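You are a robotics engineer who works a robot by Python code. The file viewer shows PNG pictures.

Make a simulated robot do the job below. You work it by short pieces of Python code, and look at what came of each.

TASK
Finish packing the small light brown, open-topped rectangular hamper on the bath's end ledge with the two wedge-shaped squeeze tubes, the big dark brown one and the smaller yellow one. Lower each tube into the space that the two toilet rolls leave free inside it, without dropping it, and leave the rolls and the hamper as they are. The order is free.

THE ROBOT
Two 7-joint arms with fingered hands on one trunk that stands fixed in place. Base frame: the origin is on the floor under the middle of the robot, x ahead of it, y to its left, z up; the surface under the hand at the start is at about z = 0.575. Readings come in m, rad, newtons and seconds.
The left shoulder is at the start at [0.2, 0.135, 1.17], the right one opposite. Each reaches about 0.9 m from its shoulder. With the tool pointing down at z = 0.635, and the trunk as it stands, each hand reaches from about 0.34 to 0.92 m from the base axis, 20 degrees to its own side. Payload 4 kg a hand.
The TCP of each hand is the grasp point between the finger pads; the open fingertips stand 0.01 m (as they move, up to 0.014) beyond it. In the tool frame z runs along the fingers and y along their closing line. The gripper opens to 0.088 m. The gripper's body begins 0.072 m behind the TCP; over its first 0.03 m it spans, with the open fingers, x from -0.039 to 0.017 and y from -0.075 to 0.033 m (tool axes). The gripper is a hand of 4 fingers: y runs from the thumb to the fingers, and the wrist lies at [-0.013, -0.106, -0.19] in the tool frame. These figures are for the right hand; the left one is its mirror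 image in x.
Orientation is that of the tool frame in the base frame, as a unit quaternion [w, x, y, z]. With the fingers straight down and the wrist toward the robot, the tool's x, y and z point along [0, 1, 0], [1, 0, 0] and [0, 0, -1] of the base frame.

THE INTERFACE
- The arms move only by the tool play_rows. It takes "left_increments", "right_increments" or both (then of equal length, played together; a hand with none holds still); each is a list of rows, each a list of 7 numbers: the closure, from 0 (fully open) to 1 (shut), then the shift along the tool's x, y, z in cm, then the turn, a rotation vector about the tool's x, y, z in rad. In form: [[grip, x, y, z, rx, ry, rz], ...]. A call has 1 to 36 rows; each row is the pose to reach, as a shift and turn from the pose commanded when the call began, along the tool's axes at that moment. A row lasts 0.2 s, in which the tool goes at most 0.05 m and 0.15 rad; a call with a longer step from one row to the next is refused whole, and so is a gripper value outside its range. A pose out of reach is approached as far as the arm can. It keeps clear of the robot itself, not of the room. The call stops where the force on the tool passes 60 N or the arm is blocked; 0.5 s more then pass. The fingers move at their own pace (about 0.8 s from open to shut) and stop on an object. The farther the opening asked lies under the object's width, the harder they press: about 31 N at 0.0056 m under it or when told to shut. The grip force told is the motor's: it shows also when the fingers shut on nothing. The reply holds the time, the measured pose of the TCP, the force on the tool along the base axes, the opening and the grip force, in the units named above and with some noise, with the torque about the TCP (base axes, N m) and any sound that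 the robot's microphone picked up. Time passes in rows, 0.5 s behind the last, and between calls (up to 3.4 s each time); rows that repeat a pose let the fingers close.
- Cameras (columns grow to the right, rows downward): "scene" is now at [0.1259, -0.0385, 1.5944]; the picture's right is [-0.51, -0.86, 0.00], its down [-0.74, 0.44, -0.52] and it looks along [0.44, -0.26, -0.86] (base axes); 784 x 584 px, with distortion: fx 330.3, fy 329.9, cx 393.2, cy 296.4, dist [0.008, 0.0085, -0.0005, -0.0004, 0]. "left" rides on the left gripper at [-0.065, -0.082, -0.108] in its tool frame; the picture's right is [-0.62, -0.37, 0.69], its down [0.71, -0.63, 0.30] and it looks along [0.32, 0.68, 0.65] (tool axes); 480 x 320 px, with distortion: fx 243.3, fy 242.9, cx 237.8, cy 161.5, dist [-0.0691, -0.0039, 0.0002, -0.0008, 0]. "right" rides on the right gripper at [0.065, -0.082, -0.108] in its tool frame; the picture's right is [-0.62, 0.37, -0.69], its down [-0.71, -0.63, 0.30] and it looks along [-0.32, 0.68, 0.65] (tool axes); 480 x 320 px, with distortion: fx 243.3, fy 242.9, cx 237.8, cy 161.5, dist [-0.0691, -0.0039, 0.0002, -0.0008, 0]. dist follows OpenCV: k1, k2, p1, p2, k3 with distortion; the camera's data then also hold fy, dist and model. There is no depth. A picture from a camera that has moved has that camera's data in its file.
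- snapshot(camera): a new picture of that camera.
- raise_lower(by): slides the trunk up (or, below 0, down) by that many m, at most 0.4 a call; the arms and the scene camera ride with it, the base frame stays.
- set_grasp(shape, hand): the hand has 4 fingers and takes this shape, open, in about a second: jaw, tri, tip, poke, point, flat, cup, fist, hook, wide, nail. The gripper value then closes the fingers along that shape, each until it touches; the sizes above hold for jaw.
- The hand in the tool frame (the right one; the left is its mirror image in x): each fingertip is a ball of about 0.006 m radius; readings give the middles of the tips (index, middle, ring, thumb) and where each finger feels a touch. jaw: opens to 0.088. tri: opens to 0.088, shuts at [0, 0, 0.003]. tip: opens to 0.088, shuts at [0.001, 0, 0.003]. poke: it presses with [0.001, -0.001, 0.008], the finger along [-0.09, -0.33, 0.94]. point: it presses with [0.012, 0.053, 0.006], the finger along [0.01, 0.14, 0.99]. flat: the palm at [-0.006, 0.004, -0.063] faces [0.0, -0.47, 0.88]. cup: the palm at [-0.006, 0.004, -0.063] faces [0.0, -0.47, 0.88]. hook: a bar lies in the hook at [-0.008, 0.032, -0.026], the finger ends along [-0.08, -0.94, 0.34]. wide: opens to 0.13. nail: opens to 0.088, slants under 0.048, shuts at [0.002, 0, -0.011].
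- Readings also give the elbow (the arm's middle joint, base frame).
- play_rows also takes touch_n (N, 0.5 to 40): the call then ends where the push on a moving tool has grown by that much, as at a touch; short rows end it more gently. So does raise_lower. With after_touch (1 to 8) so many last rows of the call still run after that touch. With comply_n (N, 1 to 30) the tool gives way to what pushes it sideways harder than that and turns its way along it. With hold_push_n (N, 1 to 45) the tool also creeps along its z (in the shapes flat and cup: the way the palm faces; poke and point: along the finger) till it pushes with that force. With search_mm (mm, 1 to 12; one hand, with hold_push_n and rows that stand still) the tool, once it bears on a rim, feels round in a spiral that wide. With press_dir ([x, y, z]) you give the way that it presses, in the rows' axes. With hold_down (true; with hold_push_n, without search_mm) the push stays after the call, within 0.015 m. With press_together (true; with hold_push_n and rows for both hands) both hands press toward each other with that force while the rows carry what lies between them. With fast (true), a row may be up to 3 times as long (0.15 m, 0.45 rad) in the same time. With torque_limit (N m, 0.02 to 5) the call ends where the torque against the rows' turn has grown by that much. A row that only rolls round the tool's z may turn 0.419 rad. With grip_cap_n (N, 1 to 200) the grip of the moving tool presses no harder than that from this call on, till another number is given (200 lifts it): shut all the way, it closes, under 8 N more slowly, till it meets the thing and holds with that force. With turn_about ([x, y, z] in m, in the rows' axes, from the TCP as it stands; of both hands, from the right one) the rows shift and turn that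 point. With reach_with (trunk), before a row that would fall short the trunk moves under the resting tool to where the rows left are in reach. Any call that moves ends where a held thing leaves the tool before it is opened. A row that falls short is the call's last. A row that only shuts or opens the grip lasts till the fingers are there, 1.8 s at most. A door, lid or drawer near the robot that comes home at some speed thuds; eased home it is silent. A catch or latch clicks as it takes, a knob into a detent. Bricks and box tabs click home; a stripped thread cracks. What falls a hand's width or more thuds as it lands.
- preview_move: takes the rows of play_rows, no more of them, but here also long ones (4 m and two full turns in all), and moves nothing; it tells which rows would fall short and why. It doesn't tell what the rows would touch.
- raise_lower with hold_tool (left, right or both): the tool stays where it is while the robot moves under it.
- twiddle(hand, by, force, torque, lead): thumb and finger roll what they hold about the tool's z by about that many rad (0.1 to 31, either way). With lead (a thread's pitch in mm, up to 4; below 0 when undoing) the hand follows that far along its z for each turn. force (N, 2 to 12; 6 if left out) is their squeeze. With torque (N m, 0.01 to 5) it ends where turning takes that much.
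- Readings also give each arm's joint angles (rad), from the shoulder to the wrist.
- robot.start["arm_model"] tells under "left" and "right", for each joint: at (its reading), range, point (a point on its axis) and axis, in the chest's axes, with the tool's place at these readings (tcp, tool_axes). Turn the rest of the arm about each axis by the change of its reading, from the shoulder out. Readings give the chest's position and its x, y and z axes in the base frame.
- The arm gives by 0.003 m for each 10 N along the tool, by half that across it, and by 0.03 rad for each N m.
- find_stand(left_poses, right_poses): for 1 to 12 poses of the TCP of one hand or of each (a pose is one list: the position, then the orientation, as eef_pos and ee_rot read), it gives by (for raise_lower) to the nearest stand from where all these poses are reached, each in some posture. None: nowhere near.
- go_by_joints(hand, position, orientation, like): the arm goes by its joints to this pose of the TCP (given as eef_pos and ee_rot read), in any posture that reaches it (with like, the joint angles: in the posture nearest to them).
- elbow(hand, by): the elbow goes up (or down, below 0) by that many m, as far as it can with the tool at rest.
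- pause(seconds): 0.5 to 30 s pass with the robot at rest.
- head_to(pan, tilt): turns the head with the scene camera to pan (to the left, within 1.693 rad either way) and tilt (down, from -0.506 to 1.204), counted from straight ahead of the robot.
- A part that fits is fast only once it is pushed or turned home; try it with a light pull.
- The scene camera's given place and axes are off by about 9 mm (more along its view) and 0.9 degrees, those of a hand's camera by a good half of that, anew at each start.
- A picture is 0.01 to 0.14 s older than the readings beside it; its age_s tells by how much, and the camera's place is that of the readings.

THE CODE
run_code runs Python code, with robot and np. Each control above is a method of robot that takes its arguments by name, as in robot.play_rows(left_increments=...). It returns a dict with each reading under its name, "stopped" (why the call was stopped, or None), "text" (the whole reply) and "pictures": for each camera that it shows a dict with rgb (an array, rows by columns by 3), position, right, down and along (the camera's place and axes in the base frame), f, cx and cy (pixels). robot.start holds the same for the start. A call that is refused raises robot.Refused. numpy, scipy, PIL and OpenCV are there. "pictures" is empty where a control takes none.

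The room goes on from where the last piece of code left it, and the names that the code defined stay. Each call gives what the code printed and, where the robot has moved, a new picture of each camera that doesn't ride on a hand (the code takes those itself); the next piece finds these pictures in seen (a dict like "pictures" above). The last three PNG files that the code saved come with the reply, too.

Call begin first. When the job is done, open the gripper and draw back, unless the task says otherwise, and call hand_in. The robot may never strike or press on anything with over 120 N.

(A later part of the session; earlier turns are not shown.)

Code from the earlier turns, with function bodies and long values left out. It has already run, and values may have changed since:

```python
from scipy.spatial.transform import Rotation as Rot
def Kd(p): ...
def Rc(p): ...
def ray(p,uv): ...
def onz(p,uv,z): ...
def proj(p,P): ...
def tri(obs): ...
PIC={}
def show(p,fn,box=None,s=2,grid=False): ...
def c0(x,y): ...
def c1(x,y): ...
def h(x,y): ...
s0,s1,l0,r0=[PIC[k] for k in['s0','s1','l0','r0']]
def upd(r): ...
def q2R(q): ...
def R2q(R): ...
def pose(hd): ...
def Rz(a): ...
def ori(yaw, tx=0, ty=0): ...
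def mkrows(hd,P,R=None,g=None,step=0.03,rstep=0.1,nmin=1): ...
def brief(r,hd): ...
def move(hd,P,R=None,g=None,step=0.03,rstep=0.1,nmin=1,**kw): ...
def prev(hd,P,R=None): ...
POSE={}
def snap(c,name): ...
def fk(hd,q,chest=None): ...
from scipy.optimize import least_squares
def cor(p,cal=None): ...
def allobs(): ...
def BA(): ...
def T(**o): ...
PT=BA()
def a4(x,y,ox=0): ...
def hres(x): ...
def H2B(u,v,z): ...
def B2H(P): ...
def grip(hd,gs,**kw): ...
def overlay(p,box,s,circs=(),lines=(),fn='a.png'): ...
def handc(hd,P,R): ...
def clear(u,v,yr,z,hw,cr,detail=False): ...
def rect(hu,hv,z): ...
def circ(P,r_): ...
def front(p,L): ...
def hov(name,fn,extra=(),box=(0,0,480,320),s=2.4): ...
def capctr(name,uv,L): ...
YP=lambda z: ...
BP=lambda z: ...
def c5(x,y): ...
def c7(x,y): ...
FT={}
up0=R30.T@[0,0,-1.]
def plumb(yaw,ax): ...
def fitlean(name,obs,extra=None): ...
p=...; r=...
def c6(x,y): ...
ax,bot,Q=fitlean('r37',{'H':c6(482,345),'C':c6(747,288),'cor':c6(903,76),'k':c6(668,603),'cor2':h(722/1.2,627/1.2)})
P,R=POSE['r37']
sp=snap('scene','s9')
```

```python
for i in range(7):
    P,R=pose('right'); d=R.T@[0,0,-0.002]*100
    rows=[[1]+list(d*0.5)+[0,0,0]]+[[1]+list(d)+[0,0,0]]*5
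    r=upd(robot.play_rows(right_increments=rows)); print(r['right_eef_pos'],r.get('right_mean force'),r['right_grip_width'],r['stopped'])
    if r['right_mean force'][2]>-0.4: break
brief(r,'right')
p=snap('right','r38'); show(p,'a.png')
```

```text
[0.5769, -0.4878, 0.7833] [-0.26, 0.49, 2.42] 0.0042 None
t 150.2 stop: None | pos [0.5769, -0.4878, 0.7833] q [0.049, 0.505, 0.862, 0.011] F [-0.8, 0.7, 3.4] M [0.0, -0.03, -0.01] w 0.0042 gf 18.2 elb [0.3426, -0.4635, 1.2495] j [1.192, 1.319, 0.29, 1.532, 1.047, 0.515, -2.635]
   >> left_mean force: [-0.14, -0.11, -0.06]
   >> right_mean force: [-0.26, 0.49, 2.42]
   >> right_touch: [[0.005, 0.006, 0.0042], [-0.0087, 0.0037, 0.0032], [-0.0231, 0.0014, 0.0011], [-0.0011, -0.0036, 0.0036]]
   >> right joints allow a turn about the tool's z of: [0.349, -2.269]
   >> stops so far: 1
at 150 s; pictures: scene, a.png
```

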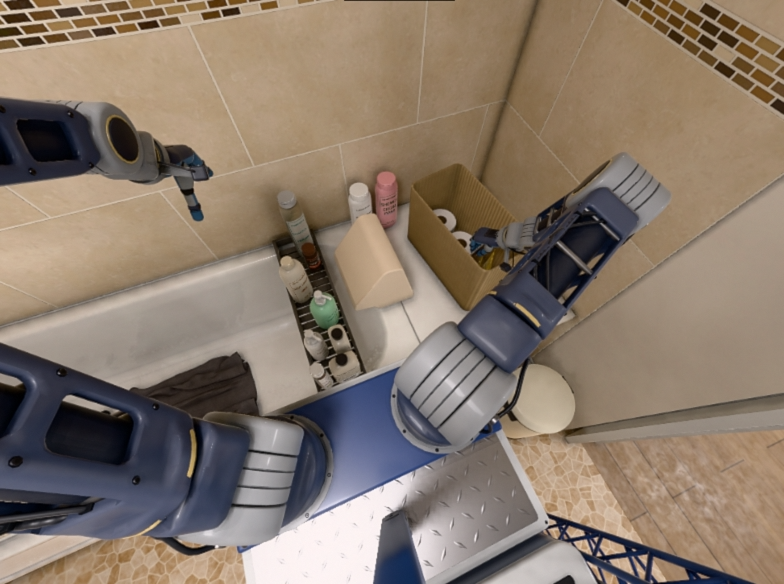

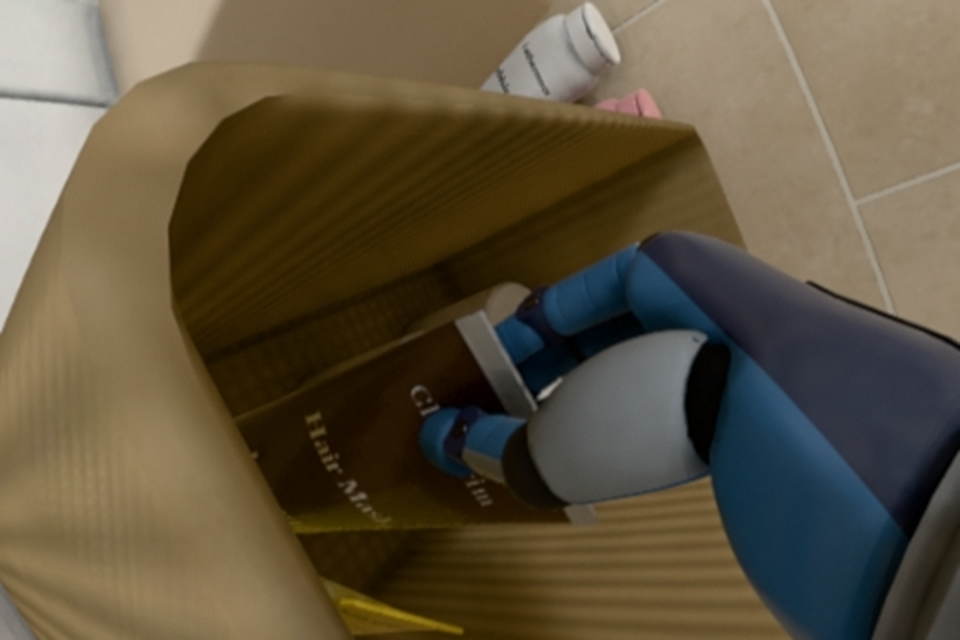

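```python
r=grip('right',[0.96,0.93,0.9,0.87,0.84,0.81,0.78,0.78,0.78])
p=snap('right','r39'); show(p,'a.png')
r=grip('right',[0.74,0.7,0.66,0.62,0.6,0.6,0.6])
p=snap('right','r40'); show(p,'b.png')
```

```text
t 152.6 stop: None | pos [0.5765, -0.4877, 0.7837] q [0.049, 0.505, 0.862, 0.011] F [-0.2, 0.1, 0.0] M [0.0, -0.02, 0.02] w 0.0182 gf 0.0 elb [0.3407, -0.4654, 1.2534] j [1.192, 1.318, 0.29, 1.536, 1.047, 0.515, -2.635]
   >> left_mean force: [-0.09, -0.03, 0.15]
   >> right_mean force: [-0.08, 0.06, -0.1]
   >> right joints allow a turn about the tool's z of: [0.349, -2.269]
   >> stops so far: 1
[[0.0047, 0.0146, 0.004], [-0.0092, 0.0155, 0.0036], [-0.0232, 0.0161, -0.0001], [0.0004, -0.0159, 0.0023]]
t 154.6 stop: None | pos [0.5765, -0.4877, 0.7837] q [0.049, 0.505, 0.862, 0.011] F [-0.5, 0.5, 0.0] M [-0.02, 0.01, -0.01] w 0.0353 gf 0.2 elb [0.3407, -0.4654, 1.2534] j [1.192, 1.318, 0.29, 1.536, 1.047, 0.515, -2.635]
   >> left_mean force: [0.04, 0.15, 0.23]
   >> right_mean force: [-0.02, 0.03, -0.13]
   >> right joints allow a turn about the tool's z of: [0.349, -2.269]
   >> stops so far: 1
[[0.0053, 0.0246, 0.0026], [-0.0088, 0.0239, 0.003], [-0.0237, 0.0239, -0.0005], [-0.0009, -0.0237, 0.0028]]
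at 155 s; pictures: scene, a.png, b.png
```

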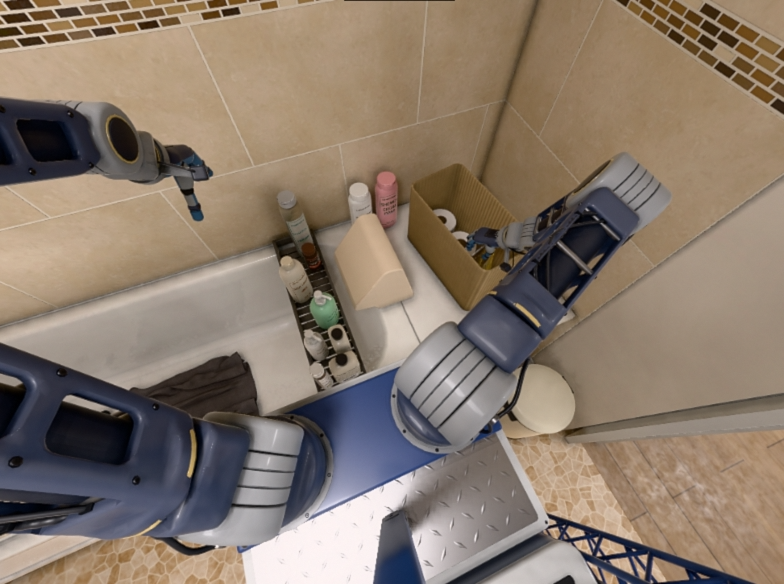

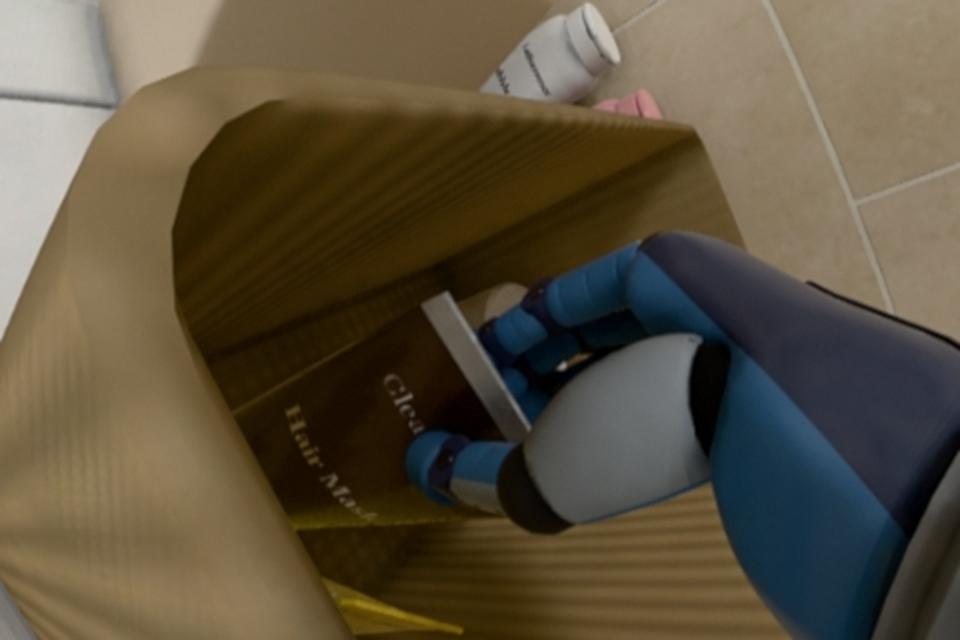

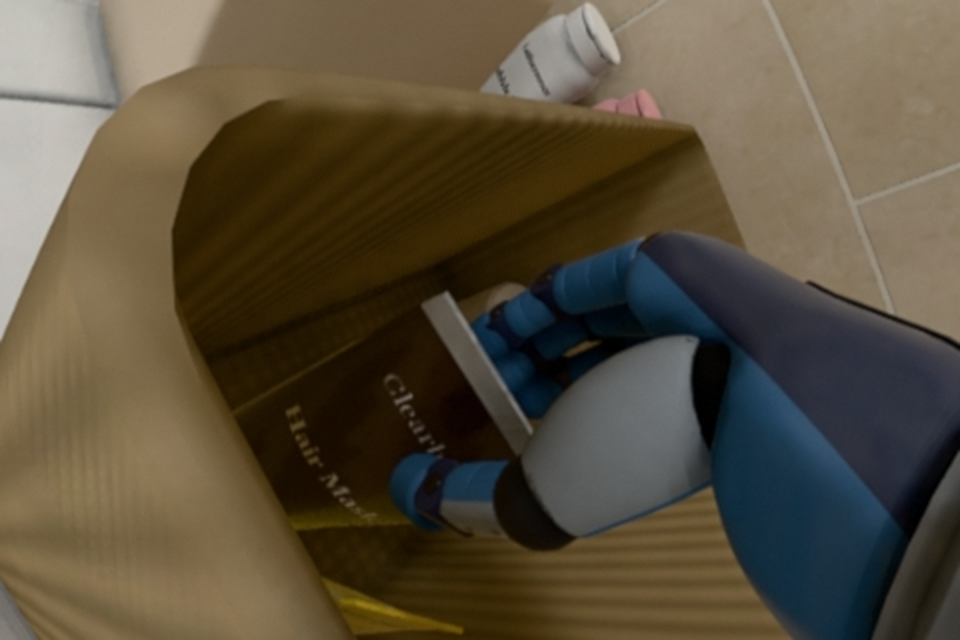

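```python
P,R=pose('right')
r=move('right',P+[0,0,0.05],step=0.007)
p=snap('right','r41'); show(p,'a.png')
r=move('right',P+[0,0,0.2],step=0.02)
r=move('right',[0.58,-0.54,1.08],ori(0,25),g=0.0,step=0.02,rstep=0.07)
p=snap('right','r42'); hov('r42','b.png'); show(p,'c.png',(40,0,320,260),4)
```

```text
t 156.6 stop: None | pos [0.5771, -0.4892, 0.8308] q [0.049, 0.506, 0.861, 0.011] F [-0.6, 0.4, -0.7] M [0.0, 0.01, 0.02] w 0.0353 gf 0.1 elb [0.339, -0.4556, 1.2939] j [1.194, 1.199, 0.288, 1.616, 1.03, 0.534, -2.578]
   >> right joints allow a turn about the tool's z of: [0.349, -2.443]
   >> stops so far: 1
t 158.6 stop: None | pos [0.5752, -0.4889, 0.9858] q [0.049, 0.505, 0.862, 0.011] F [-0.6, -0.8, 0.9] M [-0.03, -0.01, -0.02] w 0.0353 gf 0.0 elb [0.3268, -0.3953, 1.4152] j [1.15, 0.824, 0.223, 1.758, 0.948, 0.696, -2.325]
   >> right joints allow a turn about the tool's z of: [0.524, -2.443]
   >> stops so far: 1
t 161.1 stop: None | pos [0.5814, -0.5389, 1.0792] q [-0.153, 0.69, 0.691, -0.153] F [0.4, 0.2, 0.1] M [-0.01, 0.04, -0.01] w 0.0816 gf 0.0 elb [0.4077, -0.3005, 1.4374] j [0.641, 0.745, -0.34, 1.433, 0.501, 0.918, -1.173]
   >> right joints allow a turn about the tool's z of: [2.967, -1.222]
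   >> stops so far: 1
at 161 s; pictures: scene, a.png, b.png, c.png
```

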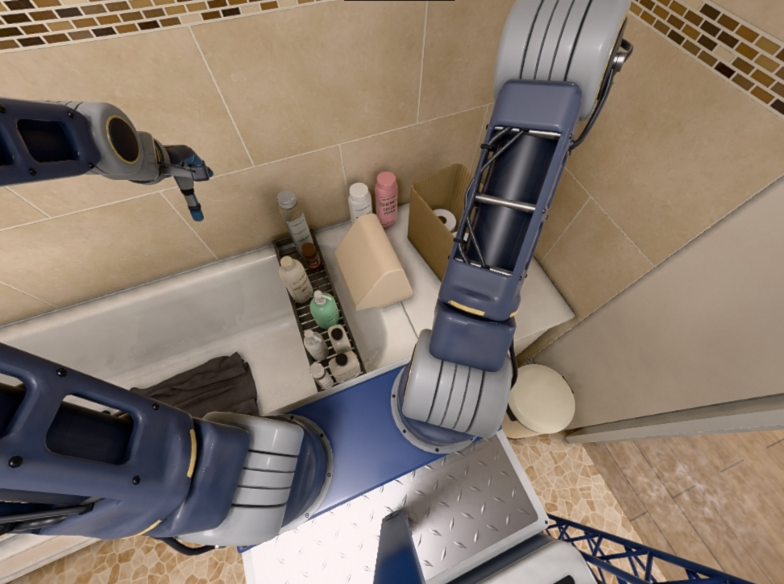

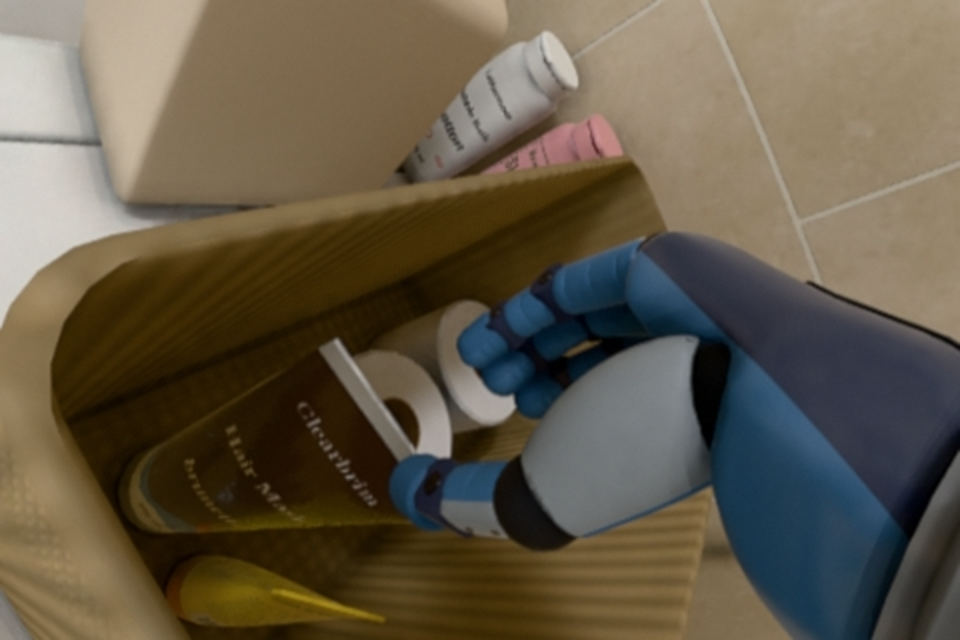

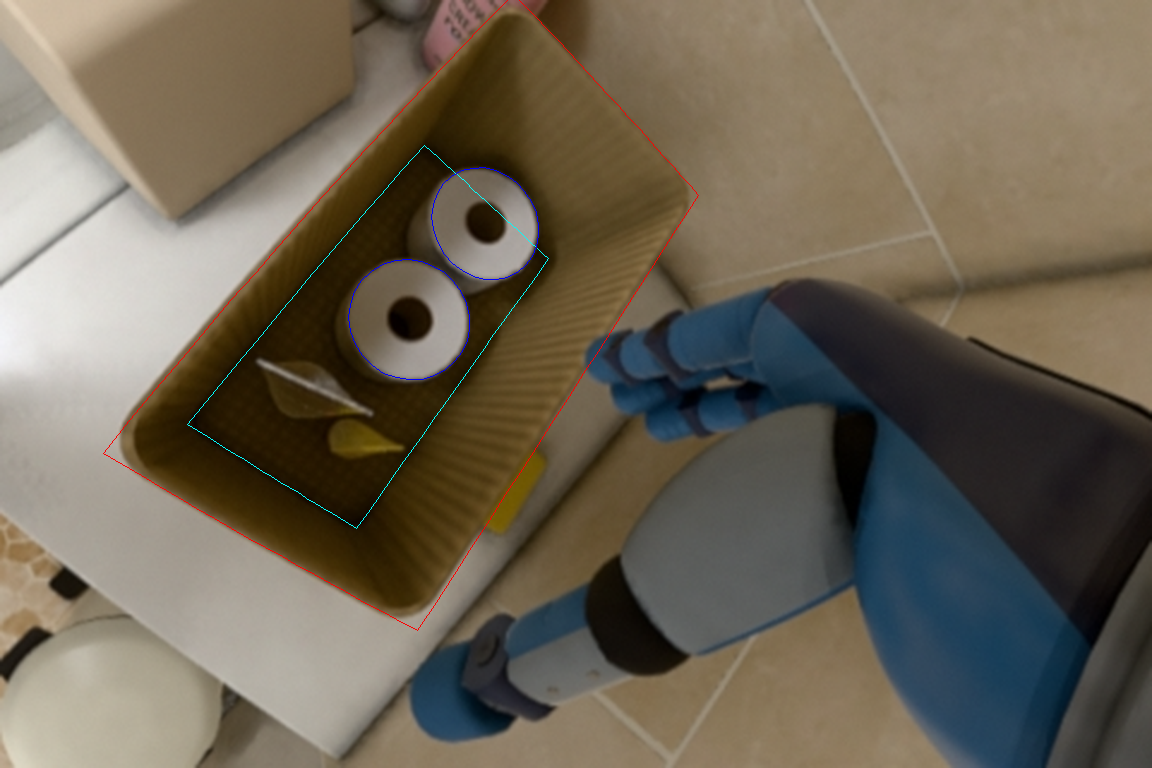

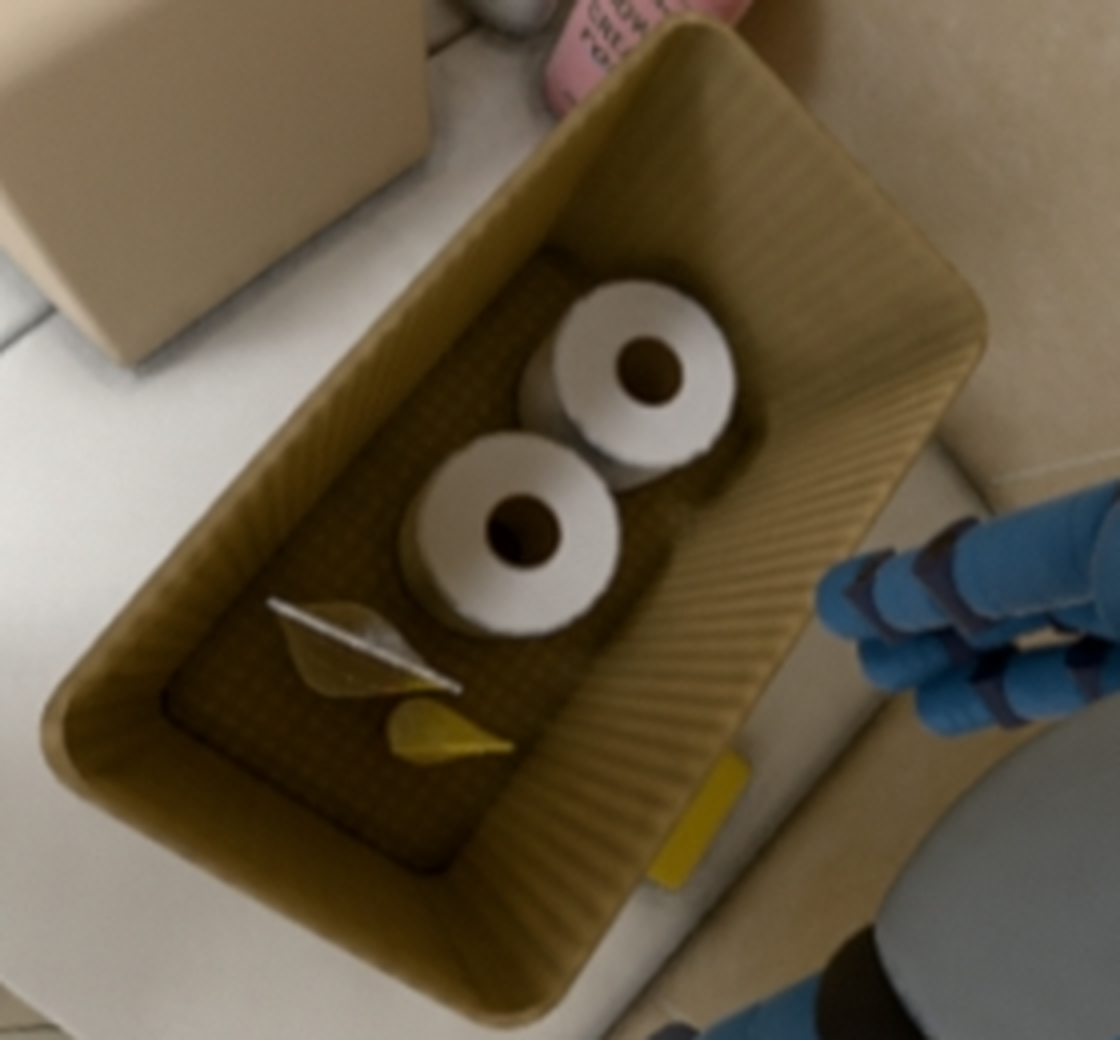

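```python
r=move('right',[0.44,-0.45,1.10],ori(0,10),g=0.0,step=0.025,rstep=0.07)
r=upd(robot.pause(seconds=3))
p=snap('right','r43'); hov('r43','a.png')
r=upd(robot.head_to(pan=0.0,tilt=1.2)); p=snap('scene','s10')
# lines of the screen's bars as seen before the touch, carried into the new view
L=[(np.array([onz(cor(s1),(213,327),0.6),onz(cor(s1),(213,327),0.6)+[0,0,0.45]]),'red')]
C=[(PT[k],0.004,'red') for k in ['capA','capB','wcap','pink','whb','clear','cream','gp']]
overlay(PIC['s10'],(0,100,660,400),1.9,circs=C,lines=L,fn='b.png')
overlay(s1,(0,100,660,400),1.9,circs=C,lines=L,fn='c.png')
print(r['right_grip_width'],r['left_grip_width'])
```

```text
t 165.0 stop: None | pos [0.4402, -0.448, 1.0982] q [-0.06, 0.704, 0.705, -0.062] F [-0.5, -0.4, 1.1] M [-0.03, 0.02, 0.02] w 0.082 gf 0.0 elb [0.2732, -0.2479, 1.5322] j [0.963, 0.286, -0.15, 2.183, 0.857, 0.627, -1.801]
   >> right joints allow a turn about the tool's z of: [4.712, -3.142]
   >> stops so far: 1
0.082 0.0875
at 170 s; pictures: scene, a.png, b.png, c.png
```

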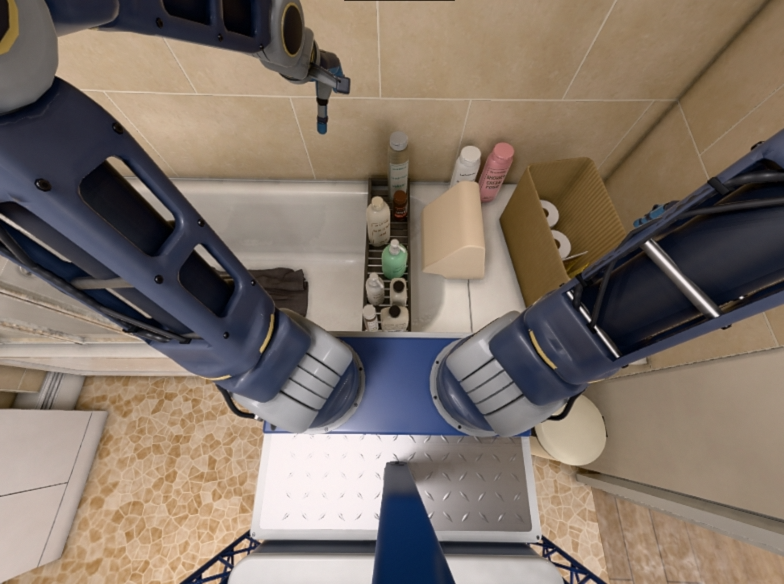

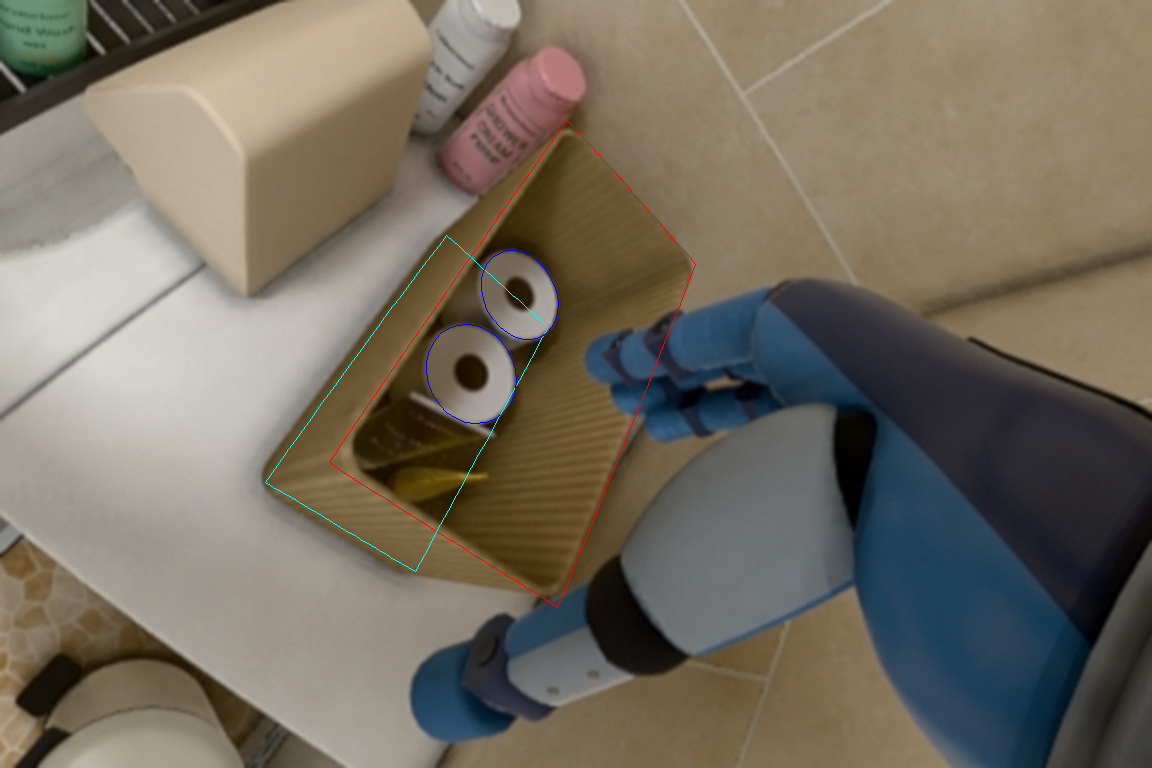

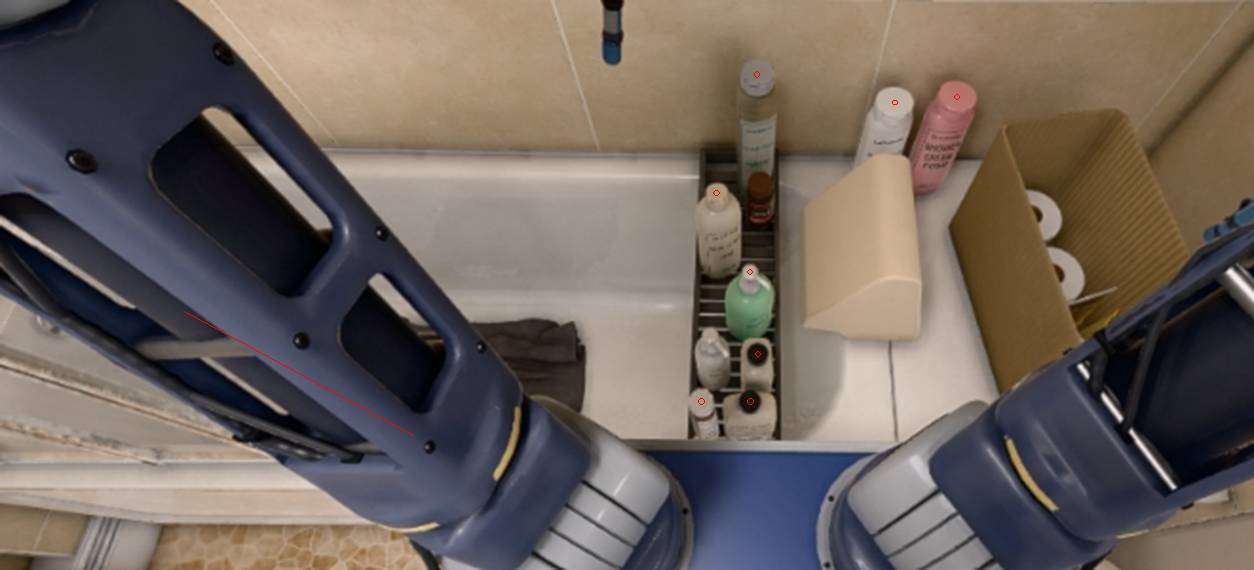

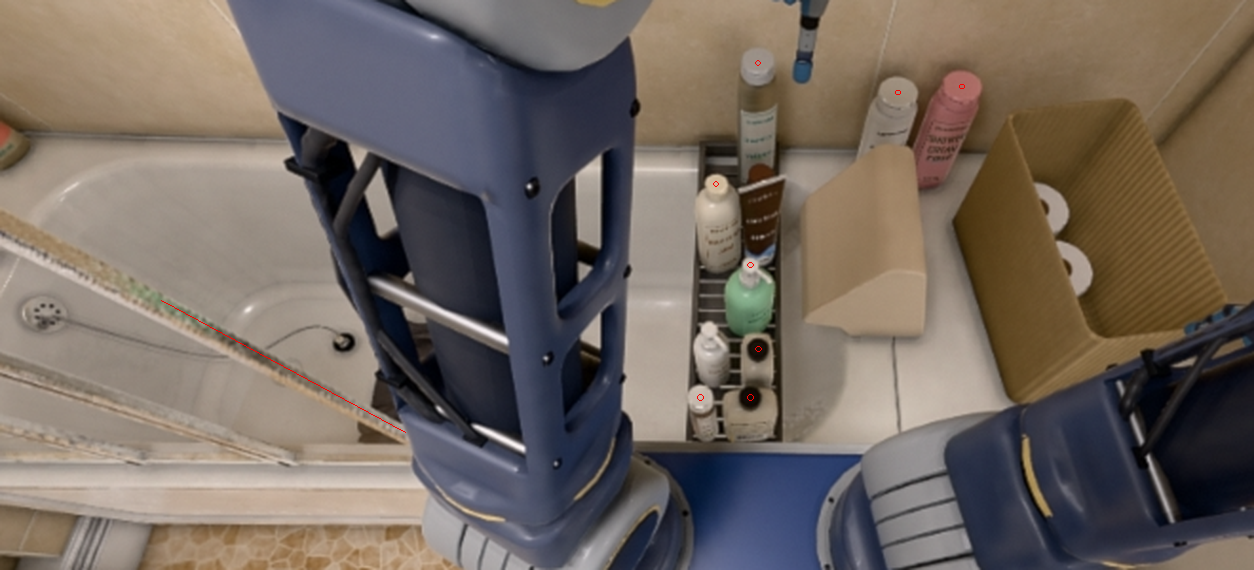

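```python
def plane(p,a,b):
    q=cor(p); o,v1=ray(q,a); _,v2=ray(q,b); n=np.cross(v1,v2); return o,n/np.linalg.norm(n)
o1,n1=plane(s1,(10/1.9,100+232/1.9),(390/1.9,100+428/1.9))   # before
o2,n2=plane(PIC['s2'],(358/1.5,20/1.5),(432/1.5,335/1.5))      # after
foot=T(r8=(490,88),r9=(490,45),r10=(503,175),r11=(523,168))[0]
print('foot (after) off the before-plane',(foot-o1)@n1)
for z in (0.9,1.2,1.4):
    xy=np.linalg.solve([n2[:2],[0,1]],[n2@o2-n2[2]*z,foot[1]]); print(z,xy,(np.r_[xy,z]-o1)@n1)
r=grip('right',[0,0,0],grip_cap_n=200)
```

```text
foot (after) off the before-plane -0.0162526170383936
0.9 [0.3701 0.4628] -0.016040954973265898
1.2 [0.3667 0.4628] -0.013924699881563453
1.4 [0.3644 0.4628] -0.012513863153761778
t 172.7 stop: None | pos [0.4401, -0.4483, 1.0984] q [-0.062, 0.704, 0.705, -0.062] F [0.3, 0.3, -0.1] M [-0.04, -0.01, 0.03] w 0.082 gf 0.0 elb [0.2733, -0.2493, 1.5319] j [0.963, 0.286, -0.152, 2.182, 0.853, 0.63, -1.798]
   >> left_mean force: [-0.34, -0.01, -0.17]
   >> right_mean force: [0.04, -0.27, 0.0]
   >> right joints allow a turn about the tool's z of: [4.712, -3.142]
   >> stops so far: 1
[[0.0051, 0.0493, 0.0023], [-0.0094, 0.0491, 0.0029], [-0.0224, 0.05, 0.0001], [0.001, -0.0493, 0.0011]]
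at 173 s; pictures: scene
```

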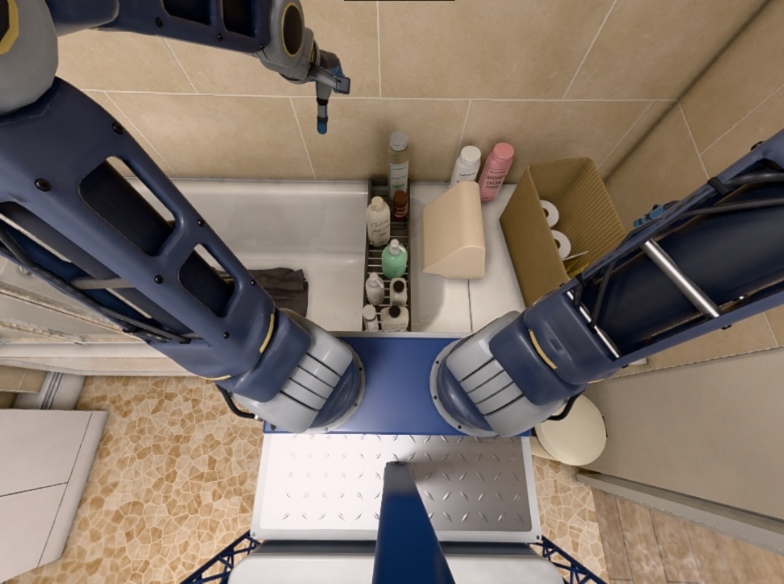

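Request:
hand_in()

```text
Handed in.
```

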